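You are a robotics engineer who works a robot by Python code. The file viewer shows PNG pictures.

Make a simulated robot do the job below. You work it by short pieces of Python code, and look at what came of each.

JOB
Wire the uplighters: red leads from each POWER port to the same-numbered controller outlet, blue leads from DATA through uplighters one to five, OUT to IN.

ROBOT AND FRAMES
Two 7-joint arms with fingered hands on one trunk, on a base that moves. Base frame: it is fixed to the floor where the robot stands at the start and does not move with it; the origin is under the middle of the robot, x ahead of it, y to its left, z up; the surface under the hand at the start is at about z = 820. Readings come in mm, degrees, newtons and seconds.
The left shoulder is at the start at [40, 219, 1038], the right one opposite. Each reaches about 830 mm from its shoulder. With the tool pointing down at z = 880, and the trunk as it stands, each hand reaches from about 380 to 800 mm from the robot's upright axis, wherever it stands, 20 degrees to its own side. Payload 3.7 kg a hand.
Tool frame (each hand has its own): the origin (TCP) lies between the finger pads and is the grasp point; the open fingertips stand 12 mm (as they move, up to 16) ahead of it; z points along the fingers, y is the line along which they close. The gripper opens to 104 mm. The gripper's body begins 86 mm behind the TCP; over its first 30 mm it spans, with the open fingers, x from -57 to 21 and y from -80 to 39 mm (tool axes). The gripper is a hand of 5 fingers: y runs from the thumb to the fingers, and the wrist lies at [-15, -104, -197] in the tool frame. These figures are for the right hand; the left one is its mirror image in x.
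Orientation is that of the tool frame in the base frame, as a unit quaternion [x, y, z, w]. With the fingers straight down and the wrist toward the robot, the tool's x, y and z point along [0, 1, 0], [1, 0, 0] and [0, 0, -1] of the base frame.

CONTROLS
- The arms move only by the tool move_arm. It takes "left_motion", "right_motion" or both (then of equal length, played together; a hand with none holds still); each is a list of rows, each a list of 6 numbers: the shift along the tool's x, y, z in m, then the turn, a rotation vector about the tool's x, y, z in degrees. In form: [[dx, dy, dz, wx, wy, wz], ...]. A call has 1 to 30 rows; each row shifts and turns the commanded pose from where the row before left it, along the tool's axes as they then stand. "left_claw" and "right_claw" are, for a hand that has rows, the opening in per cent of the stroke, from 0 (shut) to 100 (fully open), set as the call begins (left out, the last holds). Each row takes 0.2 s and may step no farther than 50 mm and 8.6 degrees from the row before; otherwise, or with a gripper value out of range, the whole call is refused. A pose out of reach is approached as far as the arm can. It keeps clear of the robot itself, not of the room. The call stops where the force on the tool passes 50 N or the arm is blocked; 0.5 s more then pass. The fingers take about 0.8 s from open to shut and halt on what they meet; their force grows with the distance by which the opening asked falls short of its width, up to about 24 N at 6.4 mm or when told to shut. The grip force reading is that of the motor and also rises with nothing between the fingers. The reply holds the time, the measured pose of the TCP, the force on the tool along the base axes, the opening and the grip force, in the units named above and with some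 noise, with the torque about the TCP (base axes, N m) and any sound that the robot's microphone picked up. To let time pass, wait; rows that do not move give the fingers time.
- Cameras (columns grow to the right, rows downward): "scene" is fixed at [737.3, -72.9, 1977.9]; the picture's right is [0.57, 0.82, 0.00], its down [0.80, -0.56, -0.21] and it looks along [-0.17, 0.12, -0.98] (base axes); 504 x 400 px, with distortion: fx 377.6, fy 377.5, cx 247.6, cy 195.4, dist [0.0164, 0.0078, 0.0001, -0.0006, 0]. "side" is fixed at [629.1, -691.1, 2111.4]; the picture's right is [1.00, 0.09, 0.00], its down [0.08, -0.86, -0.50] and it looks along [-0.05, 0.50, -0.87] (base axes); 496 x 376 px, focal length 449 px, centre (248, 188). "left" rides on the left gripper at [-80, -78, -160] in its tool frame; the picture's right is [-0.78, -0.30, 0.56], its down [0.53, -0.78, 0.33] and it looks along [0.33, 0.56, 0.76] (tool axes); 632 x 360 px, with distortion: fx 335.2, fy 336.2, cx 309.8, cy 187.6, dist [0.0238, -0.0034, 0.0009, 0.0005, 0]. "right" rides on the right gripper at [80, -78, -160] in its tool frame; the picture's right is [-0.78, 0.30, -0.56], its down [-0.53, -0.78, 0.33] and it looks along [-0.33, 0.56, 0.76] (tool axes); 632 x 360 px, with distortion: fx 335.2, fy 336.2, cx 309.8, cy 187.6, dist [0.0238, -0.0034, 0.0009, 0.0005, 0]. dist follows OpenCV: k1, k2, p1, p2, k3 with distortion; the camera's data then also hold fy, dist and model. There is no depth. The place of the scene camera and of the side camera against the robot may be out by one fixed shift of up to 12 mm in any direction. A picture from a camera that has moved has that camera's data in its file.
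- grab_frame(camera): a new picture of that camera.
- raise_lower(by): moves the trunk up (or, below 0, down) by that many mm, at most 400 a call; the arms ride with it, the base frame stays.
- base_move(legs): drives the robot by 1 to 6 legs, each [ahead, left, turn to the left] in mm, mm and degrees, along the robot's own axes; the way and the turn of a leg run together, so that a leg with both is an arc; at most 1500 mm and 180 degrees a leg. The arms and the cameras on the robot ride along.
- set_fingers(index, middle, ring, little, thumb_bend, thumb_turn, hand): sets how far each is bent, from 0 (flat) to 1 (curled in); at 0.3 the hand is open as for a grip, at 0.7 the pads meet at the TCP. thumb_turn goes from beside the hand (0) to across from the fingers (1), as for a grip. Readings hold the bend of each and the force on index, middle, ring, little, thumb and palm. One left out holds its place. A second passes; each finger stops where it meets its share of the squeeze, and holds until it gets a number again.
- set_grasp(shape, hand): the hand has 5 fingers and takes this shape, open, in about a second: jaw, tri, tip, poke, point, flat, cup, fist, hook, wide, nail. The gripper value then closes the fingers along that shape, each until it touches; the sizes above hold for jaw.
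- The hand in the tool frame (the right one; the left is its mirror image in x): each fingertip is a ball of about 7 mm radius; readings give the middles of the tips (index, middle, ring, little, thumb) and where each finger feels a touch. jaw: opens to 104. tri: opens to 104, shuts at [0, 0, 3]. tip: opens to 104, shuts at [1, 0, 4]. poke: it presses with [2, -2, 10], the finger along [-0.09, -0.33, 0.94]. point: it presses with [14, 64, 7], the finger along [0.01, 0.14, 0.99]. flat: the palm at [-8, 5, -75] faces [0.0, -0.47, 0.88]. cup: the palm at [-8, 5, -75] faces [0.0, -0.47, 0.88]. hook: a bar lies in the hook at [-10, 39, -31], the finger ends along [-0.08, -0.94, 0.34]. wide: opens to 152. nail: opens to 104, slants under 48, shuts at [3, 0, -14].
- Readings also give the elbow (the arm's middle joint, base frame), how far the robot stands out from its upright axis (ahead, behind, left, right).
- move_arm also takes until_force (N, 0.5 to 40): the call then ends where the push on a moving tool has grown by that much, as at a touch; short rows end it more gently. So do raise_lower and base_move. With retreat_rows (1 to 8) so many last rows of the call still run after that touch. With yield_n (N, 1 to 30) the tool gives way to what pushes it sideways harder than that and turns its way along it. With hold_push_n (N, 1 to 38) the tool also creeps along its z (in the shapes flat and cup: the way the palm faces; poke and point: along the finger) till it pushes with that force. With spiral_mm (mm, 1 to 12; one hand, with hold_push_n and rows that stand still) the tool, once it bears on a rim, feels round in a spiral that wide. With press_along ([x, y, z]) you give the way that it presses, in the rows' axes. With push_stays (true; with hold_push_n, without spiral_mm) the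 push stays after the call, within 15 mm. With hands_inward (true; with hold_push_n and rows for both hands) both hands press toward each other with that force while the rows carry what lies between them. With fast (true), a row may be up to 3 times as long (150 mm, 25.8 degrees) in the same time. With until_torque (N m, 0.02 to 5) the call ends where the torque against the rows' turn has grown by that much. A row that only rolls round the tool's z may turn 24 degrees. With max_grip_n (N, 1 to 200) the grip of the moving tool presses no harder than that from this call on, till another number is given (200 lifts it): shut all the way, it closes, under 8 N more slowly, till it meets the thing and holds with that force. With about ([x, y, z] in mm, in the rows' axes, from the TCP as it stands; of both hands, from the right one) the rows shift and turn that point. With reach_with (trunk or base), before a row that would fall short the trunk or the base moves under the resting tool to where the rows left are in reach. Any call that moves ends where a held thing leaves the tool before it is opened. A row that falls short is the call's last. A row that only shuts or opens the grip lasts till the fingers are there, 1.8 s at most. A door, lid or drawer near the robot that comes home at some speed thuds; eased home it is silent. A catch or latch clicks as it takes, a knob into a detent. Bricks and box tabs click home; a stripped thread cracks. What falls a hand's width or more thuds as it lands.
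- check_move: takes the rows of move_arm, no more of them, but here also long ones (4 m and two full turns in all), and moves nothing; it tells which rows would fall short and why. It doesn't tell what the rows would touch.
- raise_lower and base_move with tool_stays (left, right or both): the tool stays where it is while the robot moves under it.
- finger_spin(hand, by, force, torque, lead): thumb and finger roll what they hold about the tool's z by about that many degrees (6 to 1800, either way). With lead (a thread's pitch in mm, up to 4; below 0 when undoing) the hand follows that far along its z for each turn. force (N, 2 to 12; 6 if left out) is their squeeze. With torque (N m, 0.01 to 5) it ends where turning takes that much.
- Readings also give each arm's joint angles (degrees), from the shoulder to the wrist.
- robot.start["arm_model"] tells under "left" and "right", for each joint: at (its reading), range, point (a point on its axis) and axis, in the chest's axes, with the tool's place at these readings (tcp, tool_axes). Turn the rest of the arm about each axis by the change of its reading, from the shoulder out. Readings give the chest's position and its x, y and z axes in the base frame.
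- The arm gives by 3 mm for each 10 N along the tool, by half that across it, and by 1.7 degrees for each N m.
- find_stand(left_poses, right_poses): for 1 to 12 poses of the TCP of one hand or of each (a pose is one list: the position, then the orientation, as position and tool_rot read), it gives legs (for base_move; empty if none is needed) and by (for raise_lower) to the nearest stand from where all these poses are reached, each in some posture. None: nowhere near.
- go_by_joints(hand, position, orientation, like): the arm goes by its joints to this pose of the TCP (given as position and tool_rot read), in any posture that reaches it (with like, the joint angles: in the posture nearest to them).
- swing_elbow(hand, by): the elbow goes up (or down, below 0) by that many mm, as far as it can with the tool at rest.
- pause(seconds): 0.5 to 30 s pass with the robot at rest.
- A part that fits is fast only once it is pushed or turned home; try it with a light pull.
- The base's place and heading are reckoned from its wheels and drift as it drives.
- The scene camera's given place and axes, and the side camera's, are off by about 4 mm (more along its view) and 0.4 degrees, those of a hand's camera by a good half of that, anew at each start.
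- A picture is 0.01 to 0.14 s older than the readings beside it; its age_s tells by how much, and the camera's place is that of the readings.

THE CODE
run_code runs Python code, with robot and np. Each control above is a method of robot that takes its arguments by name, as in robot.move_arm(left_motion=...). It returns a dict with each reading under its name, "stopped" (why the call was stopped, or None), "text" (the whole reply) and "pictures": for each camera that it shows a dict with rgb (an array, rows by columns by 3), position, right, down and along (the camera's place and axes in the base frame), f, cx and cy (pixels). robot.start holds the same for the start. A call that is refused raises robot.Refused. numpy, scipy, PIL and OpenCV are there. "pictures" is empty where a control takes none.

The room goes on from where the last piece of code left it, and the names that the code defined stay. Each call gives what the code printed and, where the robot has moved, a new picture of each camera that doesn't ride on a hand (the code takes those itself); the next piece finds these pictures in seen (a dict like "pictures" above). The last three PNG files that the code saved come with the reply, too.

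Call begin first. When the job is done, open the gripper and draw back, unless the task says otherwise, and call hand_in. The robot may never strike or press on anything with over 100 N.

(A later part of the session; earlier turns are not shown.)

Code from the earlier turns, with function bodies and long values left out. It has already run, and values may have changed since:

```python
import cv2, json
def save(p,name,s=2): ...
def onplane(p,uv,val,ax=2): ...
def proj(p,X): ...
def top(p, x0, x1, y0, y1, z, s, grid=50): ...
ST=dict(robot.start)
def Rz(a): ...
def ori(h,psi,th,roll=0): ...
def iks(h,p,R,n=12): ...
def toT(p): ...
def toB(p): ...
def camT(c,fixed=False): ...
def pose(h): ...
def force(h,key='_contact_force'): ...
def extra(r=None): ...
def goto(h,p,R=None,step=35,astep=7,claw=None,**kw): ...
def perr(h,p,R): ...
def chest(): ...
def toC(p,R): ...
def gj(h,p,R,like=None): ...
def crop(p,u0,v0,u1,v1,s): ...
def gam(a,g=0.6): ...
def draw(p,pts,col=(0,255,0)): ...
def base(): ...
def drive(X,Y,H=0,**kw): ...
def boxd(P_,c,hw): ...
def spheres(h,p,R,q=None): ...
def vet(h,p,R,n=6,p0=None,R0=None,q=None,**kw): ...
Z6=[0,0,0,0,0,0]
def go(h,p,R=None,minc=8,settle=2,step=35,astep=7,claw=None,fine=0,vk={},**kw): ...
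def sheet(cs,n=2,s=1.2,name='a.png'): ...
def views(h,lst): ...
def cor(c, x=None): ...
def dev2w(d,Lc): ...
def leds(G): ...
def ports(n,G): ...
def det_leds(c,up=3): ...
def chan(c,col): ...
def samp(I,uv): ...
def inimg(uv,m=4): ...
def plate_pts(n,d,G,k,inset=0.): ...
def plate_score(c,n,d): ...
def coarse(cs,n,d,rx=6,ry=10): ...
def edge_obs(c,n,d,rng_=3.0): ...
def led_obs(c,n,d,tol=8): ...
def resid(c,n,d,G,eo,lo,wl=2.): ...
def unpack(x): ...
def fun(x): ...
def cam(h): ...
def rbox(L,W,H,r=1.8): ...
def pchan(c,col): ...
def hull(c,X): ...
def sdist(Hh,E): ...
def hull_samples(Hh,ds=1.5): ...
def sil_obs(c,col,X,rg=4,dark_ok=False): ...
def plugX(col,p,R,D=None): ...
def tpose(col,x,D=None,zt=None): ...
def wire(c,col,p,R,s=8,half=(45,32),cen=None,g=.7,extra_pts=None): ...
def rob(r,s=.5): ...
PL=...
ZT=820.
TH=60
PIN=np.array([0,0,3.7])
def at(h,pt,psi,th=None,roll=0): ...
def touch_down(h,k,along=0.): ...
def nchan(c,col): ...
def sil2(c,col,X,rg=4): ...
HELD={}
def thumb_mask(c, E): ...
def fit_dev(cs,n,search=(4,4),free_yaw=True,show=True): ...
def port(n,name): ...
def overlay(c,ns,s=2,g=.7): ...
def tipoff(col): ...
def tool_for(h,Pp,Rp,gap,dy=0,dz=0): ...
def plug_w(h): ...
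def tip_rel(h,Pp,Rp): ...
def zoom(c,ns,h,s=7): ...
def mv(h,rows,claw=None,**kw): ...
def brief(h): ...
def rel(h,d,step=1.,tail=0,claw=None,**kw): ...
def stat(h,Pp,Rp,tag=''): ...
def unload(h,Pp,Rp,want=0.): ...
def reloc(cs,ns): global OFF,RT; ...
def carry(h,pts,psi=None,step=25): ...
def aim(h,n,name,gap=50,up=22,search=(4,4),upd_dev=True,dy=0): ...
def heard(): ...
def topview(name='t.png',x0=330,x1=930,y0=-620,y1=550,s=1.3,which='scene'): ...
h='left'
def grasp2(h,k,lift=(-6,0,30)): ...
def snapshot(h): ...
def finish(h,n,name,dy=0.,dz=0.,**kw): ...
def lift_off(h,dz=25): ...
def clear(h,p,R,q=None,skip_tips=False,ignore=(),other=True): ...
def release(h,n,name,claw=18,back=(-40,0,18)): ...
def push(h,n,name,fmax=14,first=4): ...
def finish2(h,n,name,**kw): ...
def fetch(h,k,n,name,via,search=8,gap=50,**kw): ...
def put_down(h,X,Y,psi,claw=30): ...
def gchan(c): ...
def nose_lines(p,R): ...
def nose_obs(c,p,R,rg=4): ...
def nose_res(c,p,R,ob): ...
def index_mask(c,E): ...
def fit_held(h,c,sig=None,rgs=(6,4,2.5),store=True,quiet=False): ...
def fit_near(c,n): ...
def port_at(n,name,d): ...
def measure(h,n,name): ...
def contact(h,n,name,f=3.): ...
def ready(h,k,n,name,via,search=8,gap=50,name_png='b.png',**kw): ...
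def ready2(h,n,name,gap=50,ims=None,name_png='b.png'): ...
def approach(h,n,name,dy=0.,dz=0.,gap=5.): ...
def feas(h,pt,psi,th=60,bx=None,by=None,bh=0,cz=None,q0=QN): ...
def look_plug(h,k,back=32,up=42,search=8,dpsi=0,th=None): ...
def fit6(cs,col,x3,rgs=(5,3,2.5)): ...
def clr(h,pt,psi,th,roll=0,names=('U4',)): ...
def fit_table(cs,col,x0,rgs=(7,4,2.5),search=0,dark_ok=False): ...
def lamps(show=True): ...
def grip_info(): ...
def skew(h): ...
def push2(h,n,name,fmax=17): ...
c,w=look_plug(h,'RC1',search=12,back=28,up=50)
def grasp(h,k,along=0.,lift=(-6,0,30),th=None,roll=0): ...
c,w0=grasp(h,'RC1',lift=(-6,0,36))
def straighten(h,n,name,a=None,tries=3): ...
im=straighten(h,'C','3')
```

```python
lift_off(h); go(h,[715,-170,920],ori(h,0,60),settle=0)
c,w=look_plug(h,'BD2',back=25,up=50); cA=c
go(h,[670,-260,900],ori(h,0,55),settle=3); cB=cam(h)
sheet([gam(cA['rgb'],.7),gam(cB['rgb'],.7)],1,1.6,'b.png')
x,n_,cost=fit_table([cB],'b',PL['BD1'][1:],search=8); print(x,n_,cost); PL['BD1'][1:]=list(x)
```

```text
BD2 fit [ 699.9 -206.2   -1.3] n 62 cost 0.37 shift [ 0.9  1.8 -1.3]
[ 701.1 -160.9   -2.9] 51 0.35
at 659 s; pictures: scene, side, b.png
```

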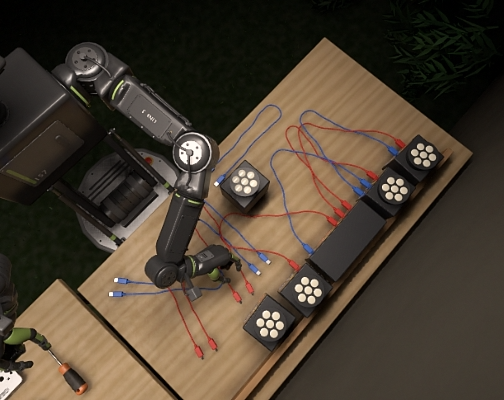

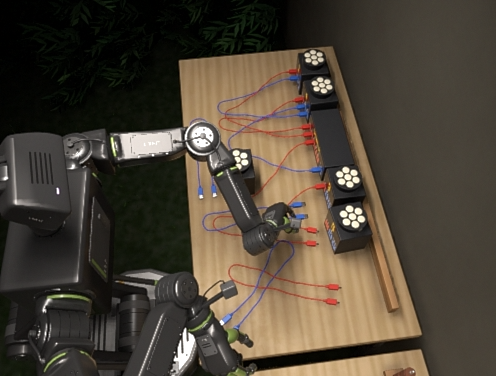

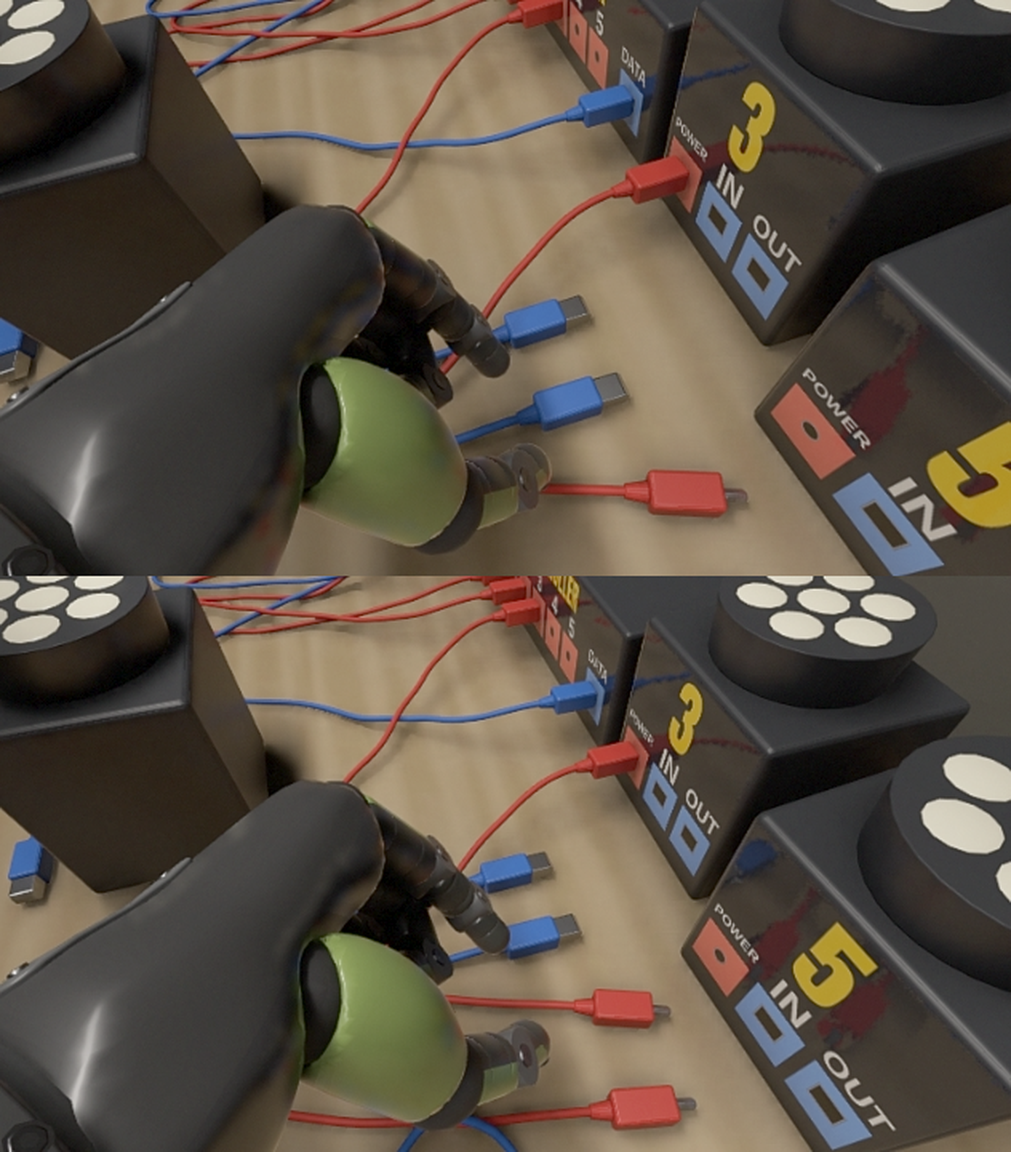

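```python
for by in(-300,-260,-220,-180):
    print(by,feas('left',[701,-161,829],-3,60,78,by)[0],feas('left',[690,-161,880],-3,60,78,by)[0],feas('left',[776,316,855],-3,60,78,by),feas('left',[780,-154,855],0,60,78,by)[0])
# the red strand near the plug, from two views
for za in(826,832,838,844):
    print(za,onplane(cA,np.array([[520,268],[492,308]])/1.6,za)[:,:2].ravel(),onplane(cB,np.array([[490,832-576],[465,864-576]])/1.6,za)[:,:2].ravel())
print(clr(h,[701,-161,829],-3,60))
```

```text
-300 29 26 (None, array([  75,   31, -109,    5,  -97,   36,  -90])) 22
-260 26 25 (None, array([  76,   29, -100,    9, -112,   40,  -83])) 13
-220 20 22 (29, array([  79,   36, -104,   31, -123,   47,  -64])) None
-180 12 15 (36, array([  81,   37, -105,   41, -128,   53,  -55])) None
826 [ 704.6 -127.9  683.5 -146.4] [ 702.1 -128.8  681.  -147.8]
832 [ 703.5 -132.3  682.9 -150.3] [ 700.7 -133.7  680.1 -152.2]
838 [ 702.4 -136.7  682.4 -154.2] [ 699.3 -138.6  679.2 -156.7]
844 [ 701.3 -141.1  681.8 -158.1] [ 697.9 -143.5  678.4 -161.1]
48
at 659 s; pictures: none, as the robot has not moved
```

```python
go(h,[680,-220,935],ori(h,0,55),settle=0)
drive(78,-205)
go(h,[715,-130,935],ori(h,0,50),settle=3); c=cam(h); reloc([c],['U3','C'])
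c,w=look_plug(h,'BD1',back=22,up=48)
mv(h,[Z6]*3,22)
c,w0=grasp(h,'BD1',along=1.5,lift=(6,0,30))
sheet([cv2.resize(w,(728,504)),w0],2,.7,'a.png'); save(gam(c['rgb'],.7),'b.png',1.5)
```

```text
drive [  77.2 -199.7    0.3] None []
reloc [ 0.9 -2.1  0.1] [('U3', 47, 7), ('C', 63, 0)] 0.49
BD1 fit [ 699.8 -160.4    1.1] n 65 cost 0.38 shift [-1.3  0.5  4. ]
  >> stopped in row 8 (force) 
touch: pinch [ 1.4  0.8 11. ] [[1.1, 21.7, -1.2], None, None, None, None]
closed F [2.4 1.2 3. ]
l t 673.7 p [ 705.9 -160.8  862.7] F [-0.9 -0.1 -0.3] w 4.5 ff [23.7, 0.1, 0.0, 0.0, 23.7, 0.0] q [  79   -8 -100   46 -134   97  -20]
[[0.0, 10.1, 5.1], None, None, None, [0.7, -5.6, 3.3]]
held fit [-0.5  0.   0.   0.5 -0.1 -2.4] n 48 16 cost 0.124
at 674 s; pictures: scene, side, a.png, b.png
```

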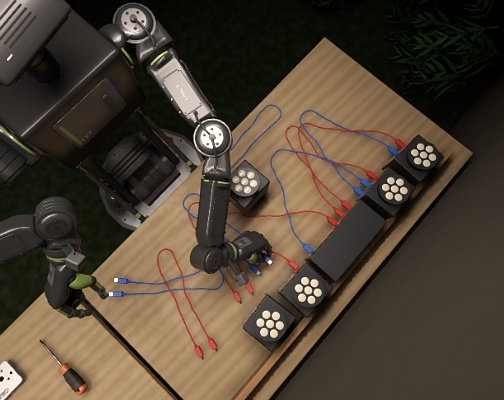

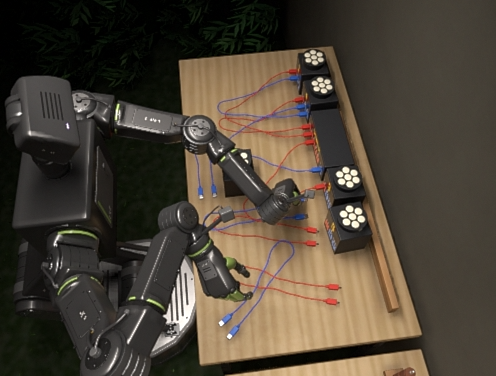

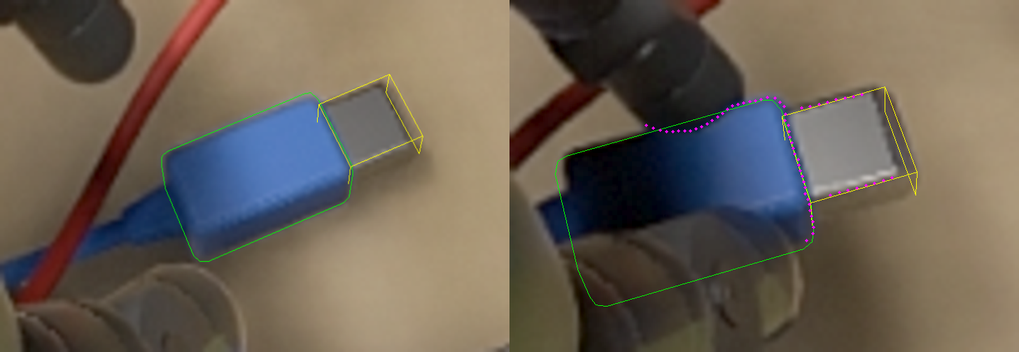

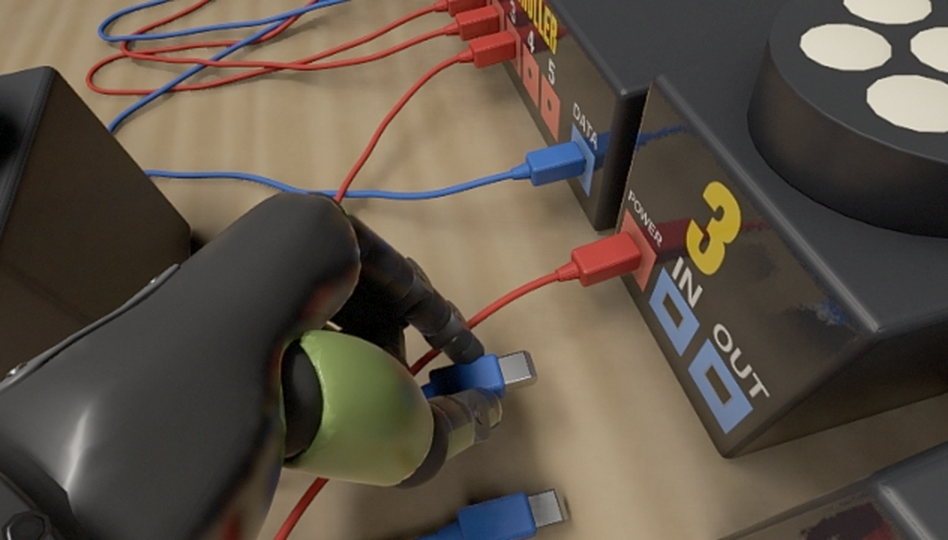

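```python
def haul(h,pts,step=12,f=3.0):
    H=HELD[h]
    for q in pts:
        R=Rz(q[3] if len(q)>3 else 0)@H['R'].T; go(h,np.array(q[:3],float)-R@H['p'],R,settle=1,step=step,astep=5,until_force=f)
    brief(h)
haul(h,[(715,-160,945),(718,-20,945,10),(718,80,930,15)]); topview(); print(onplane(cam('scene'),(0,0),820.)[:0])
```

```text
l t 688.5 p [718.6  78.3 933.8] F [-0.4 -1.4 -0.8] w 4.5 ff [23.7, 0.0, 0.1, 0.1, 24.1, 0.0] q [  87   23  -97   65 -130  102  -21]
[]
at 689 s; pictures: scene, side, t.png
```

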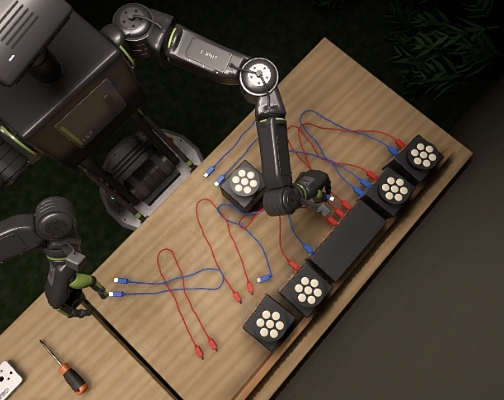

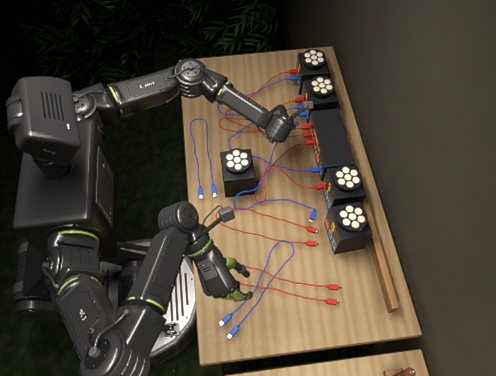

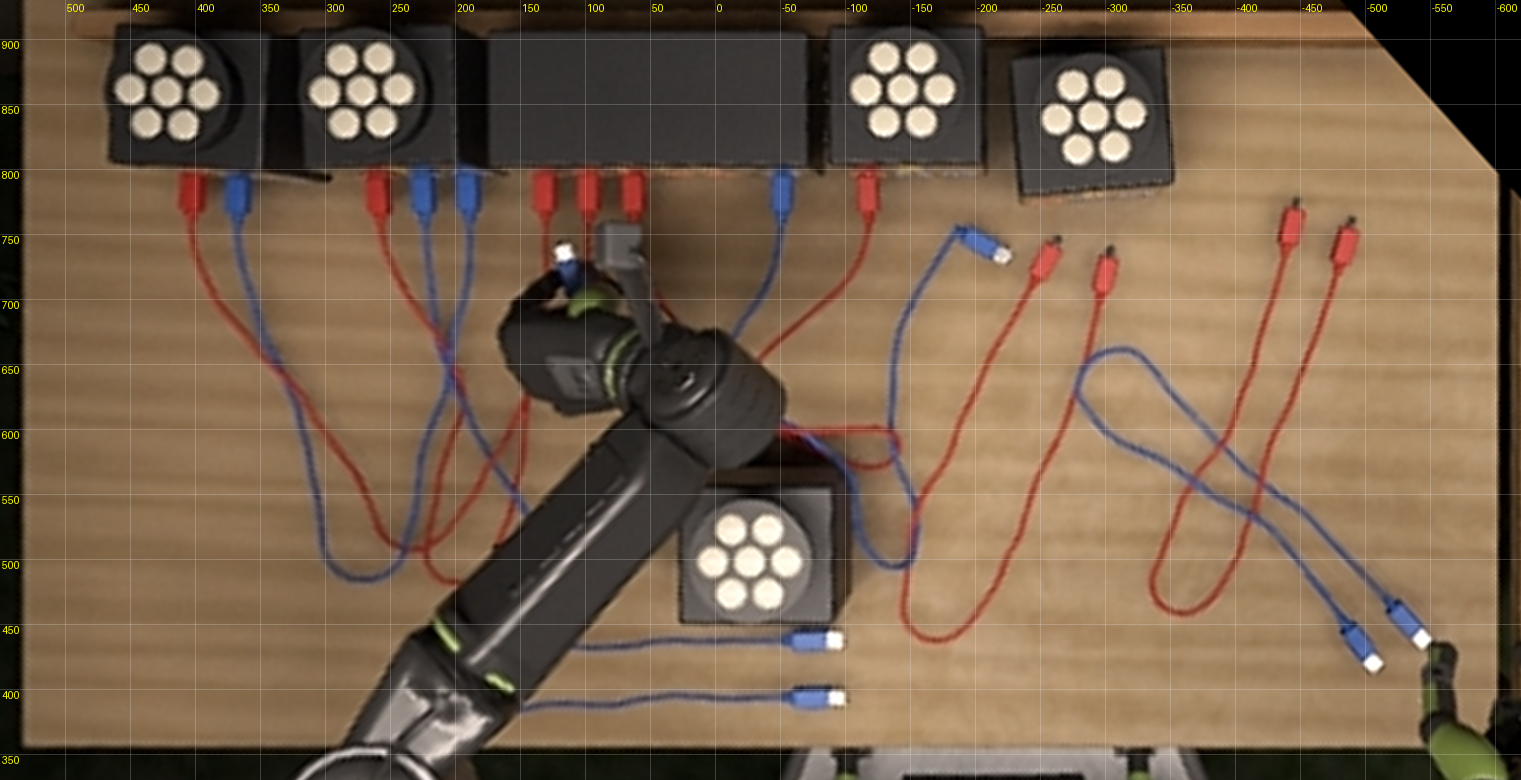

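```python
def both(name='t.png',x0=420,x1=850,y0=-350,y1=430,s=1.6):
    save(np.vstack([top(cam(w),x0,x1,y0,y1,830,s) for w in('scene','side')]),name,1)
haul(h,[(718,190,925,20),(715,290,910,15)]); both()
```

```text
l t 699.2 p [716.7 289.1 916.6] F [-0.4 -0.2  0. ] w 4.7 ff [23.9, 0.0, 0.0, 0.0, 24.5, 0.0] q [  86   43  -99   60 -133   82  -37]
at 700 s; pictures: scene, side, t.png
```

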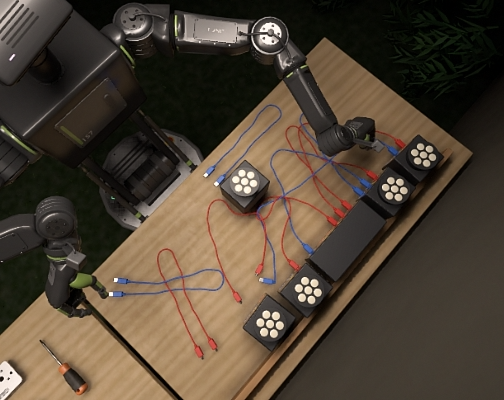

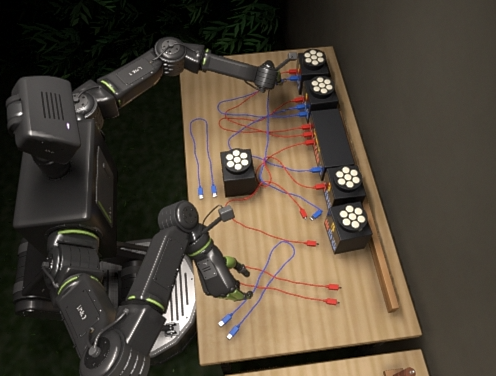

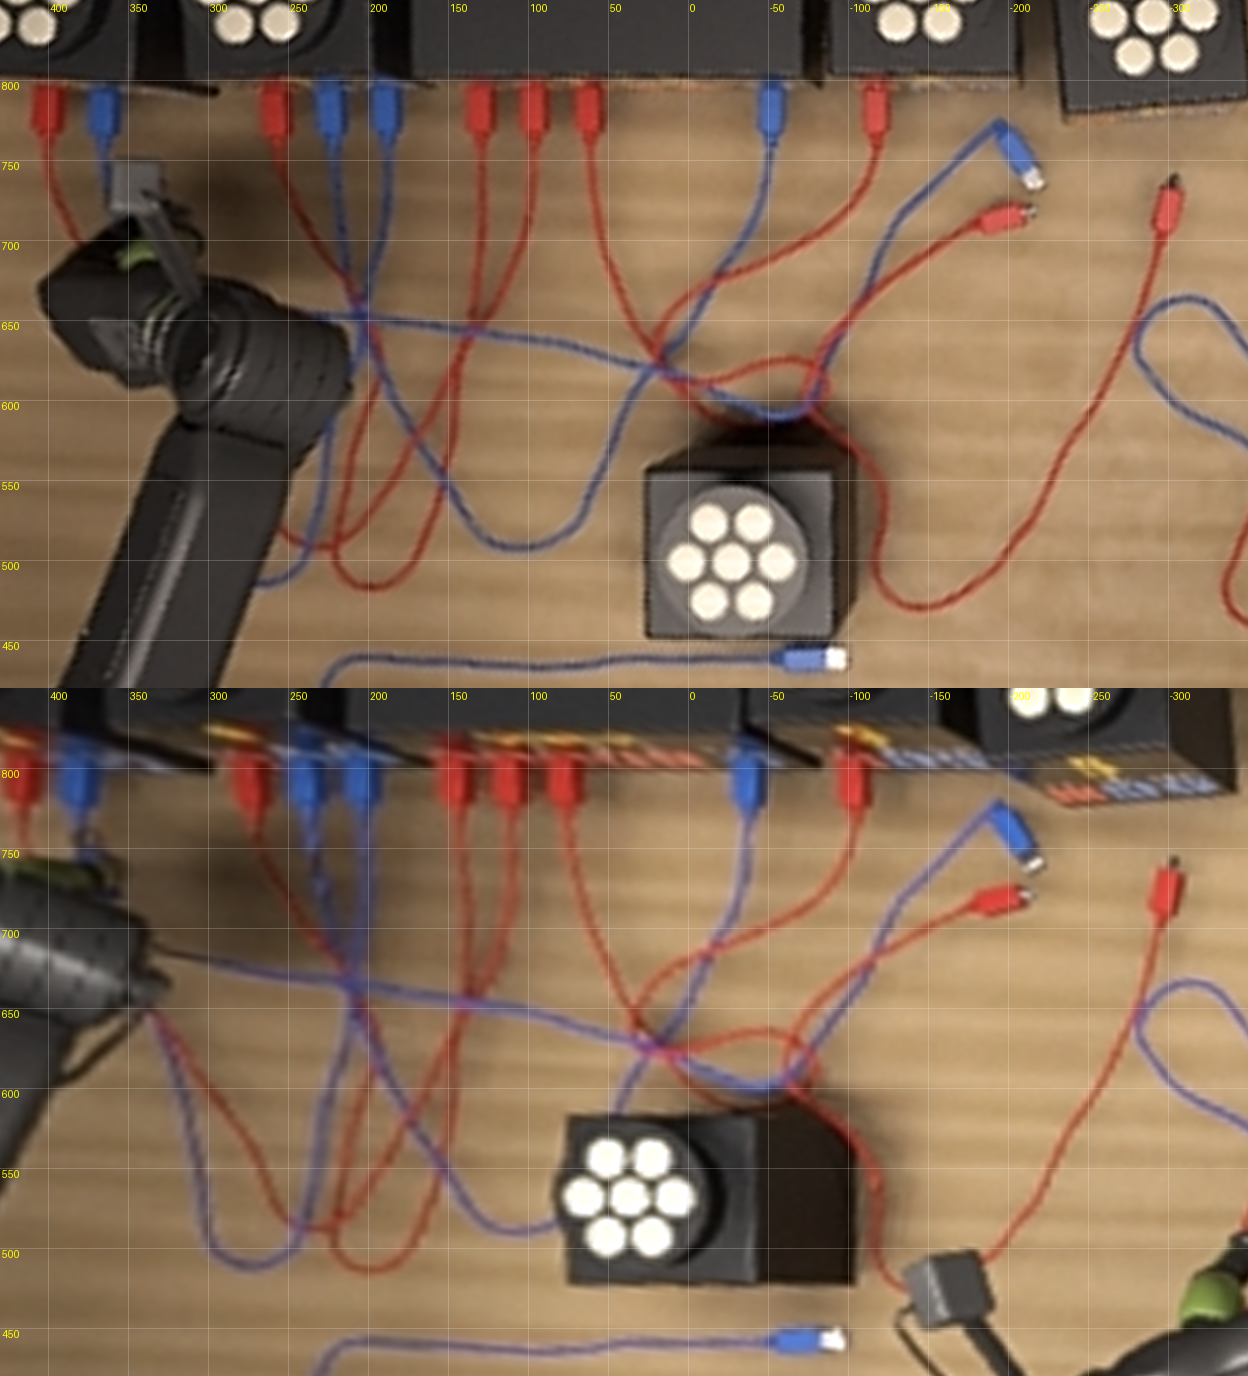

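```python
print(feas(h,[690,420,905],35)[0],feas(h,[670,450,905],40)[0])
haul(h,[(700,350,905,30)]); both('a.png',520,830,-330,130,1.7)
```

```text
23 13
l t 702.5 p [703.3 349.2 910.5] F [-0.2 -0.4  0.4] w 4.7 ff [23.8, 0.0, 0.0, 0.0, 24.7, 0.1] q [  84   38  -98   42 -130   84  -36]
at 703 s; pictures: scene, side, a.png
```

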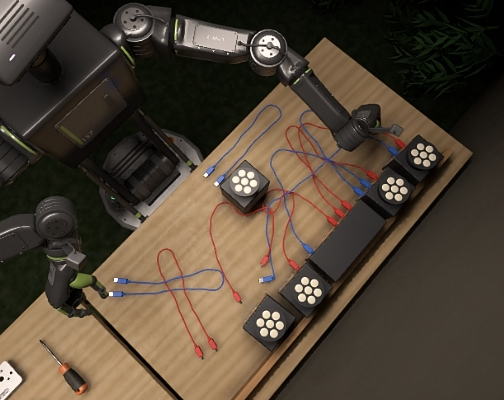

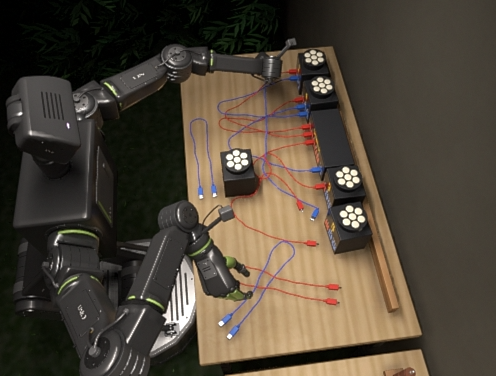

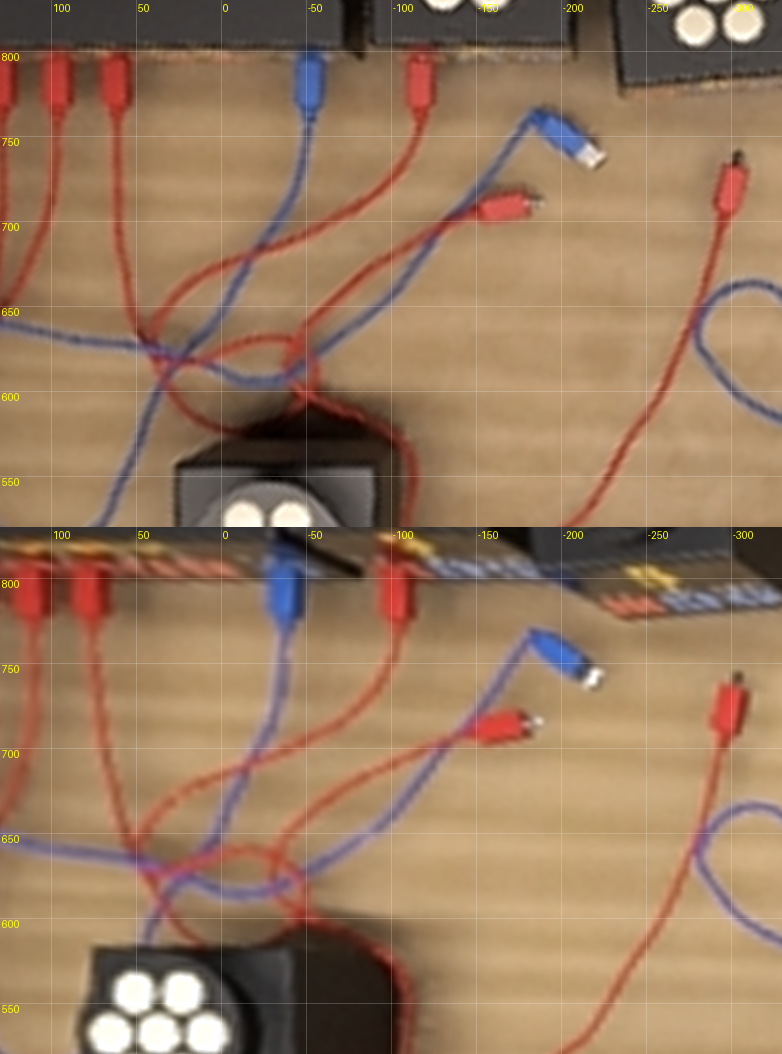

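```python
haul(h,[(722,305,890,15)])
put_down(h,724,298,15)
c,w=look_plug(h,'BD1',search=14,back=28,up=50); save(w,'a.png',.8); save(gam(c['rgb'],.7),'b.png',1.3)
```

```text
l t 705.2 p [722.8 303.  896.1] F [-0.2  0.3 -0.5] w 4.7 ff [24.4, 0.1, 0.0, 0.1, 24.3, 0.0] q [  84   41 -100   55 -133   78  -38]
  >> stopped in row 10 (force) 
l t 709.9 p [725.9 297.8 834.7] F [-0.4  0.1  1.8] w 4.5 ff [24.4, 0.1, 0.0, 0.1, 24.5, 0.1] q [  78   36 -100   47 -134   72  -35]
BD1 fit [727.  299.6  37. ] n 36 cost 0.1 shift [ 3.   1.6 22. ]
at 714 s; pictures: scene, side, a.png, b.png
```

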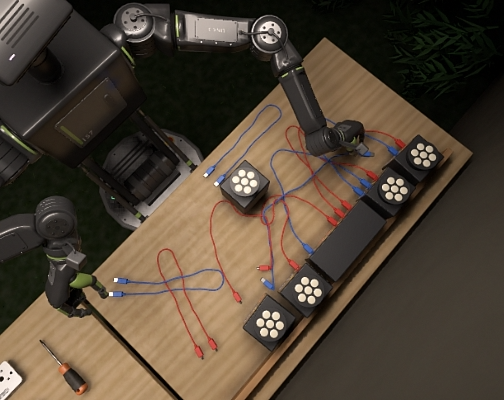

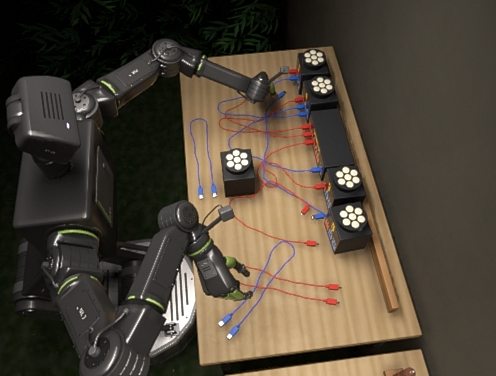

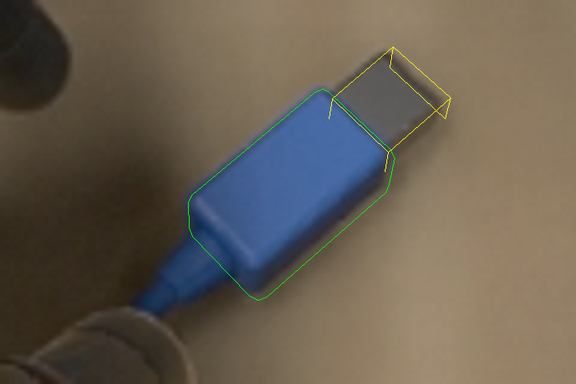

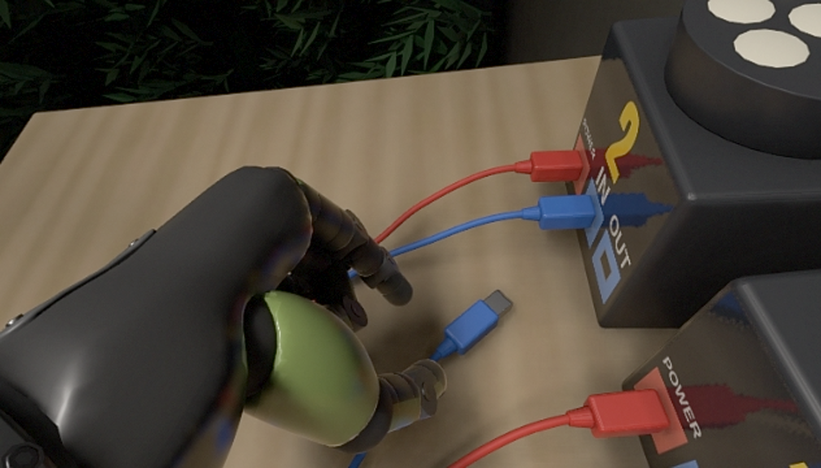

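```python
print([(by,feas(h,[727,300,829],37,60,80,by)[0]) for by in(-200,-120,-50,20)])
go(h,[700,290,930],ori(h,10,55),settle=0)
drive(80,-60)
go(h,[700,310,935],ori(h,0,50),settle=3); c=cam(h); reloc([c],['U2','U1'])
c,w=look_plug(h,'BD1',search=8,back=28,up=50,dpsi=-8)
c,w0=grasp(h,'BD1',lift=(-4,0,36))
ready2(h,'U2','OUT',ims=[w0])
```

```text
[(-200, None), (-120, 24), (-50, 25), (20, 18)]
drive [ 76.6 -61.4   0.1] None []
reloc [ 7.5  3.  -0.5] [('U2', 49, 7)] 0.33
BD1 fit [719.6 296.   37.6] n 21 cost 0.01 shift [-7.4 -3.7  0.6]
  >> stopped in row 7 (force) 
touch: pinch [0.4 0.9 9.8] [None, None, None, None, [5.8, -24.5, 10.8]]
closed F [0.2 0.7 1.7]
l t 729.8 p [715.3 292.8 867.1] F [-0.3  0.1 -0.3] w 11.2 ff [10.6, 0.0, 0.1, 0.1, 10.6, 0.0] q [  79   18  -95   40 -131   98  -18]
[[-1.7, 6.8, 3.9], None, None, None, [-0.2, -8.0, 2.2]]
held fit [ 1.3  0.9  0.   0.4 -0.1  1.2] n 77 16 cost 0.063
held fit [ 2.2  0.5 -0.   0.1 -0.1  5.3] n 64 16 cost 0.062
U2 fit [789.7 347.7  -3.5] shift [-1.5 -0.7 -0.5] dz -0.27 edges 43 leds 7 cost 0.08
  seen: tip [-14.6  -0.8   2.2] ang [0.1 0.1 0.2] dev shift [ 0.  -1.1] 31
  seen: tip [-5.5  0.4 -1.1] ang [0.7 0.  1.8] dev shift [-0.2  0.9] 31
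  seen: tip [-6.4 -1.1  2.1] ang [ 0.3 -0.1  0.5] dev shift [ 0.2 -0.4] 33
  seen: tip [-4.9 -0.5  0.7] ang [ 0.5 -0.2  0.4] dev shift [ 1.  -0.3] 31
  >> stopped in row 12 (force) 
first tip [ 5.3 -0.5  0.2] F [0.3 0.1 0.2] ff [16.4, 0.0, 0.0, 0.0, 16.4, 0.1] w 10.6
  seen: tip [ 4.  -1.9  0. ] ang [-0.4  0.1 -5.7] dev shift [-0.3 -0.6] 27
at 740 s; pictures: scene, side, b.png
```

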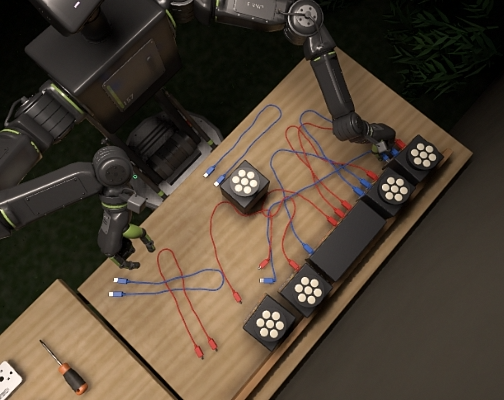

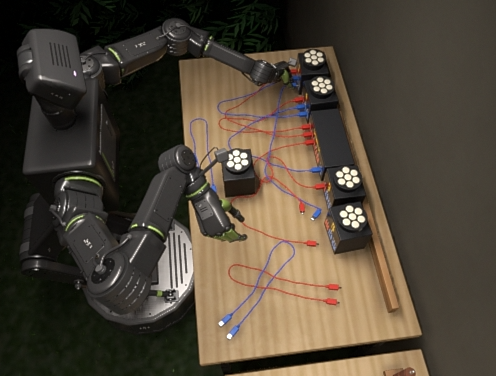

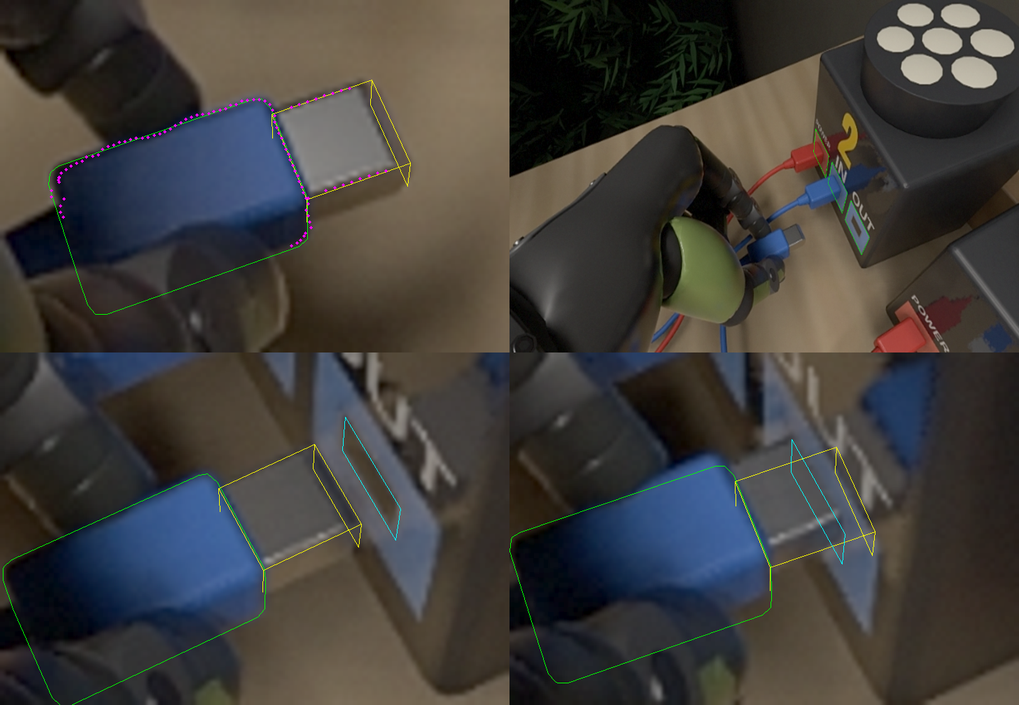

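```python
res=finish2(h,'U2','OUT')
if res=='snap':
    lift_off(h); go(h,[650,300,1000],ori(h,0,55),settle=0); both('t.png',420,830,-350,130,1.8)
```

```text
>>  ['heard: snap']
6.0/0.8:[-3.3  0.   0.5]k0.8 8.2/0.1:[-3.5 -0.6  1.5]k0.8 8.7/0.8:[-6.2 -0.9  0.1]k0.8 9.7/1.4:[-9.6 -1.5  0.3]k0.8 10.1/1.3:[-9.4 -1.1  0.7]k-0.9 13.3/1.5:[-9.5 -1.6  1. ]k0.7S
RESULT snap
l t 751.9 p [771.9 317.4 858.2] F [ 0.1 -1.1  1.4] w 18.7 ff [1.0, 0.0, 0.1, 0.0, 0.2, 0.0] q [  80   36  -99   59 -138   63  -47]
U2 fit [789.1 346.9  -3.6] shift [-0.6 -0.8 -0.1] dz -0.85 edges 33 leds 7 cost 0.63
at 756 s; pictures: scene, side, a.png, t.png
```

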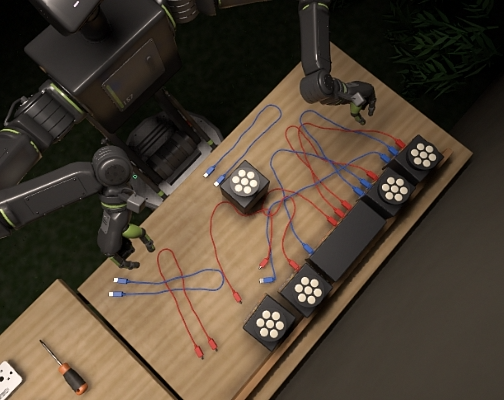

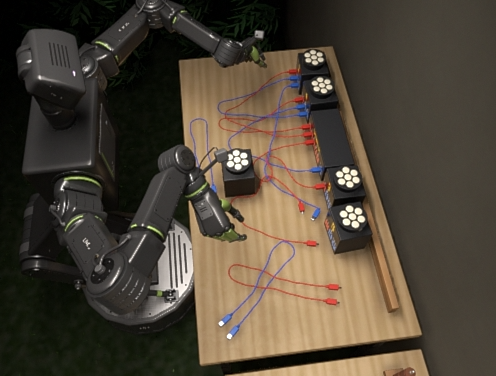

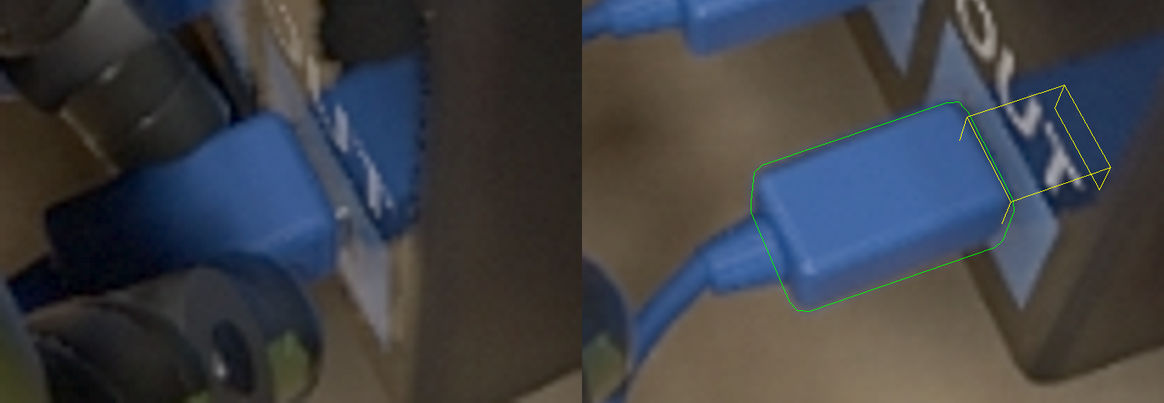

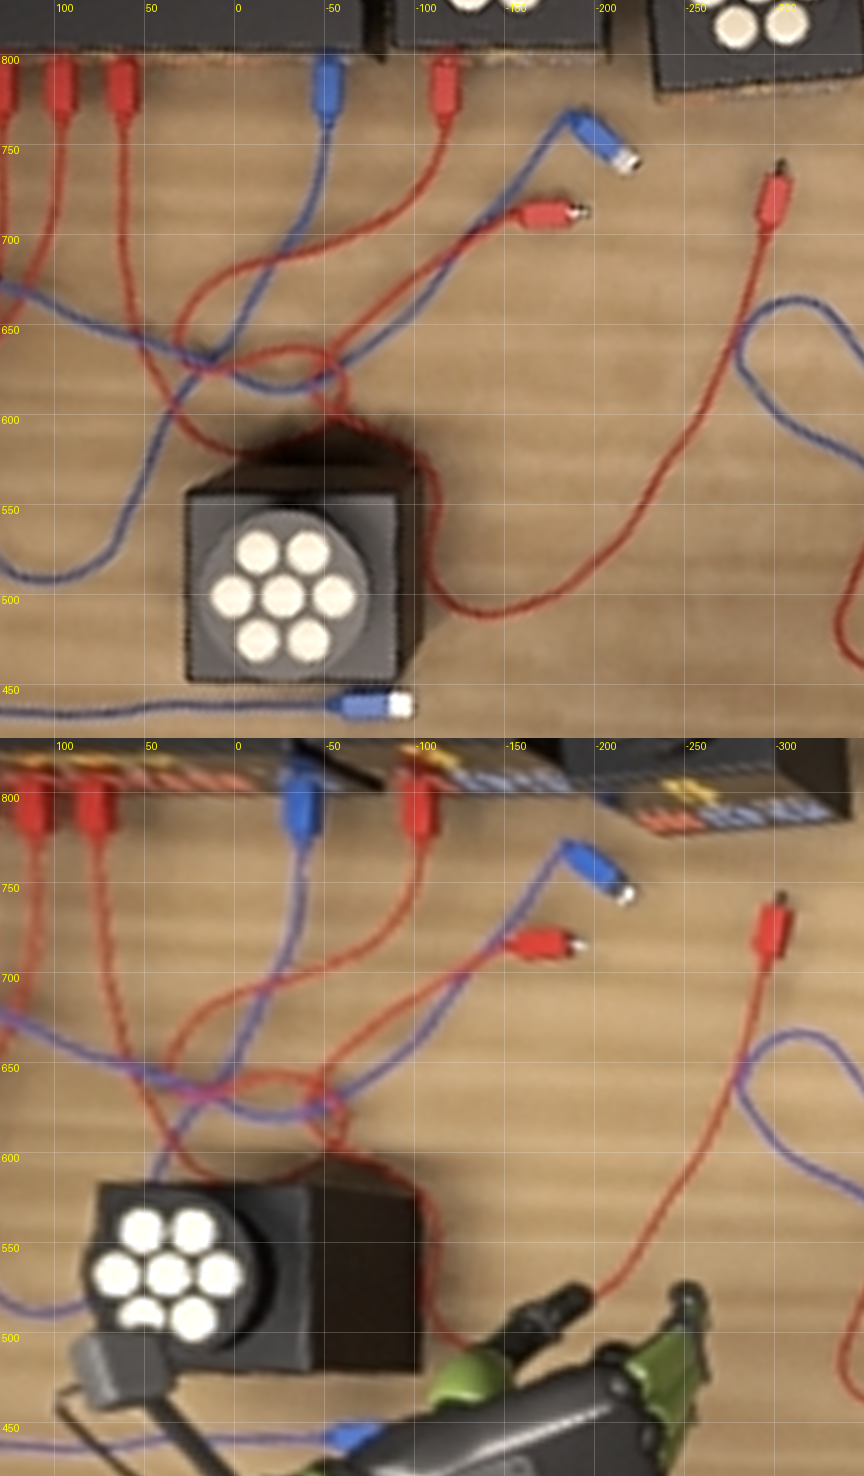

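```python
go(h,[660,300,1030],ori(h,0,55),settle=0)
drive(74,-370)
go(h,[715,-140,935],ori(h,0,50),settle=3); c=cam(h); reloc([c],['U3','C'])
go(h,[690,-170,930],ori(h,35,65),settle=3); cA=cam(h)
go(h,[700,-270,925],ori(h,0,65),settle=3); cB=cam(h)
sheet([gam(cA['rgb'],.7),gam(cB['rgb'],.7)],1,2,'b.png')
```

```text
drive [  74.3 -371.7    0. ] None []
reloc [-2.1 -5.6  0.3] [('U3', 49, 7), ('C', 60, 0)] 0.35
at 765 s; pictures: scene, side, b.png
```

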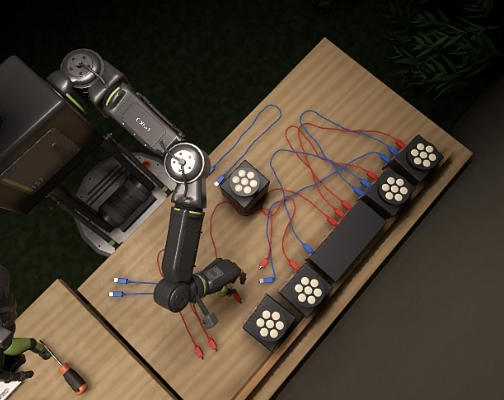

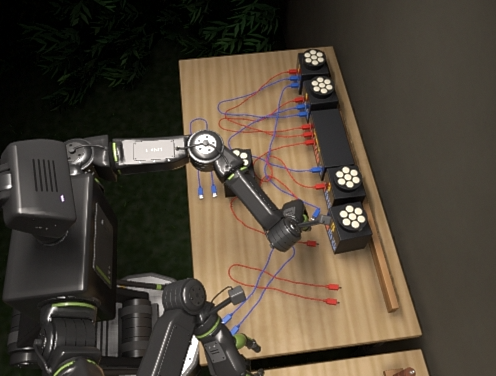

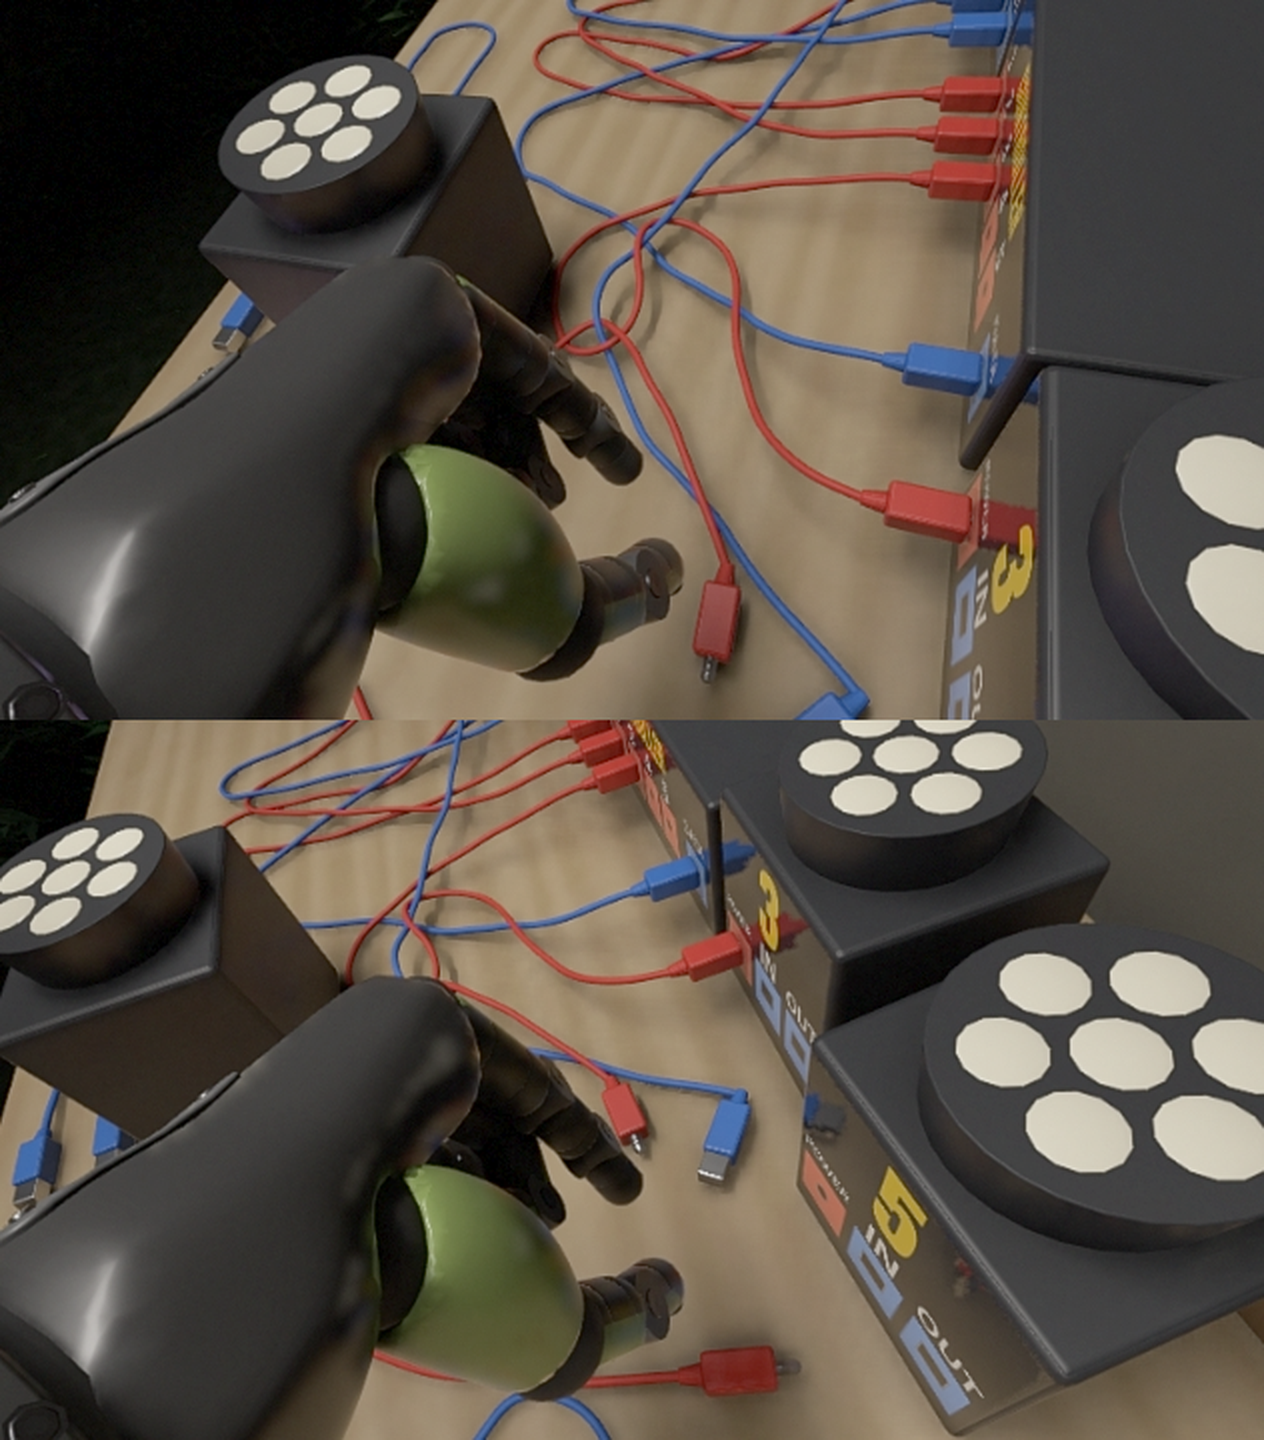

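```python
go(h,[720,-110,925],ori(h,60,65),settle=3); cC=cam(h)
u=np.round(proj(cC,[612,-35,830])).astype(int); print(u)
save(np.hstack([gam(crop(cA,260,95,350,205,7),.7),gam(crop(cC,max(0,u[0]-55),max(0,u[1]-55),max(0,u[0]-55)+110,max(0,u[1]-55)+110,7),.7)]),'a.png',1)
```

```text
Traceback (most recent call last):
  File "code94", line 2, in <module>
    go(h,[720,-110,925],ori(h,60,65),settle=3); cC=cam(h)
    ~~^^^^^^^^^^^^^^^^^^^^^^^^^^^^^^^^^^^^^^^^
  File "code11", line 50, in go
    if w[0]<minc or E>3: raise RuntimeError(f'vet failed {w} ikerr {E} margin {MG} q {q}')
                         ^^^^^^^^^^^^^^^^^^^^^^^^^^^^^^^^^^^^^^^^^^^^^^^^^^^^^^^^^^^^^^^^^
RuntimeError: vet failed (40.0, 'U3lamp', 5) ikerr 35.9 margin 0 q [  85.6   -8.2 -106.9    2.  -108.5  110.4  -16.9]
at 765 s; pictures: none, as the robot has not moved
```

```python
go(h,[660,-115,905],ori(h,40,65),settle=3); cC=cam(h)
u=np.round(proj(cC,[612,-35,830])).astype(int); print(u)
save(np.hstack([gam(crop(cA,260,95,350,205,7),.7),gam(crop(cC,max(0,u[0]-55),max(0,u[1]-55),max(0,u[0]-55)+110,max(0,u[1]-55)+110,7),.7)]),'a.png',1)
```

```text
[312 188]
at 767 s; pictures: scene, side, a.png
```

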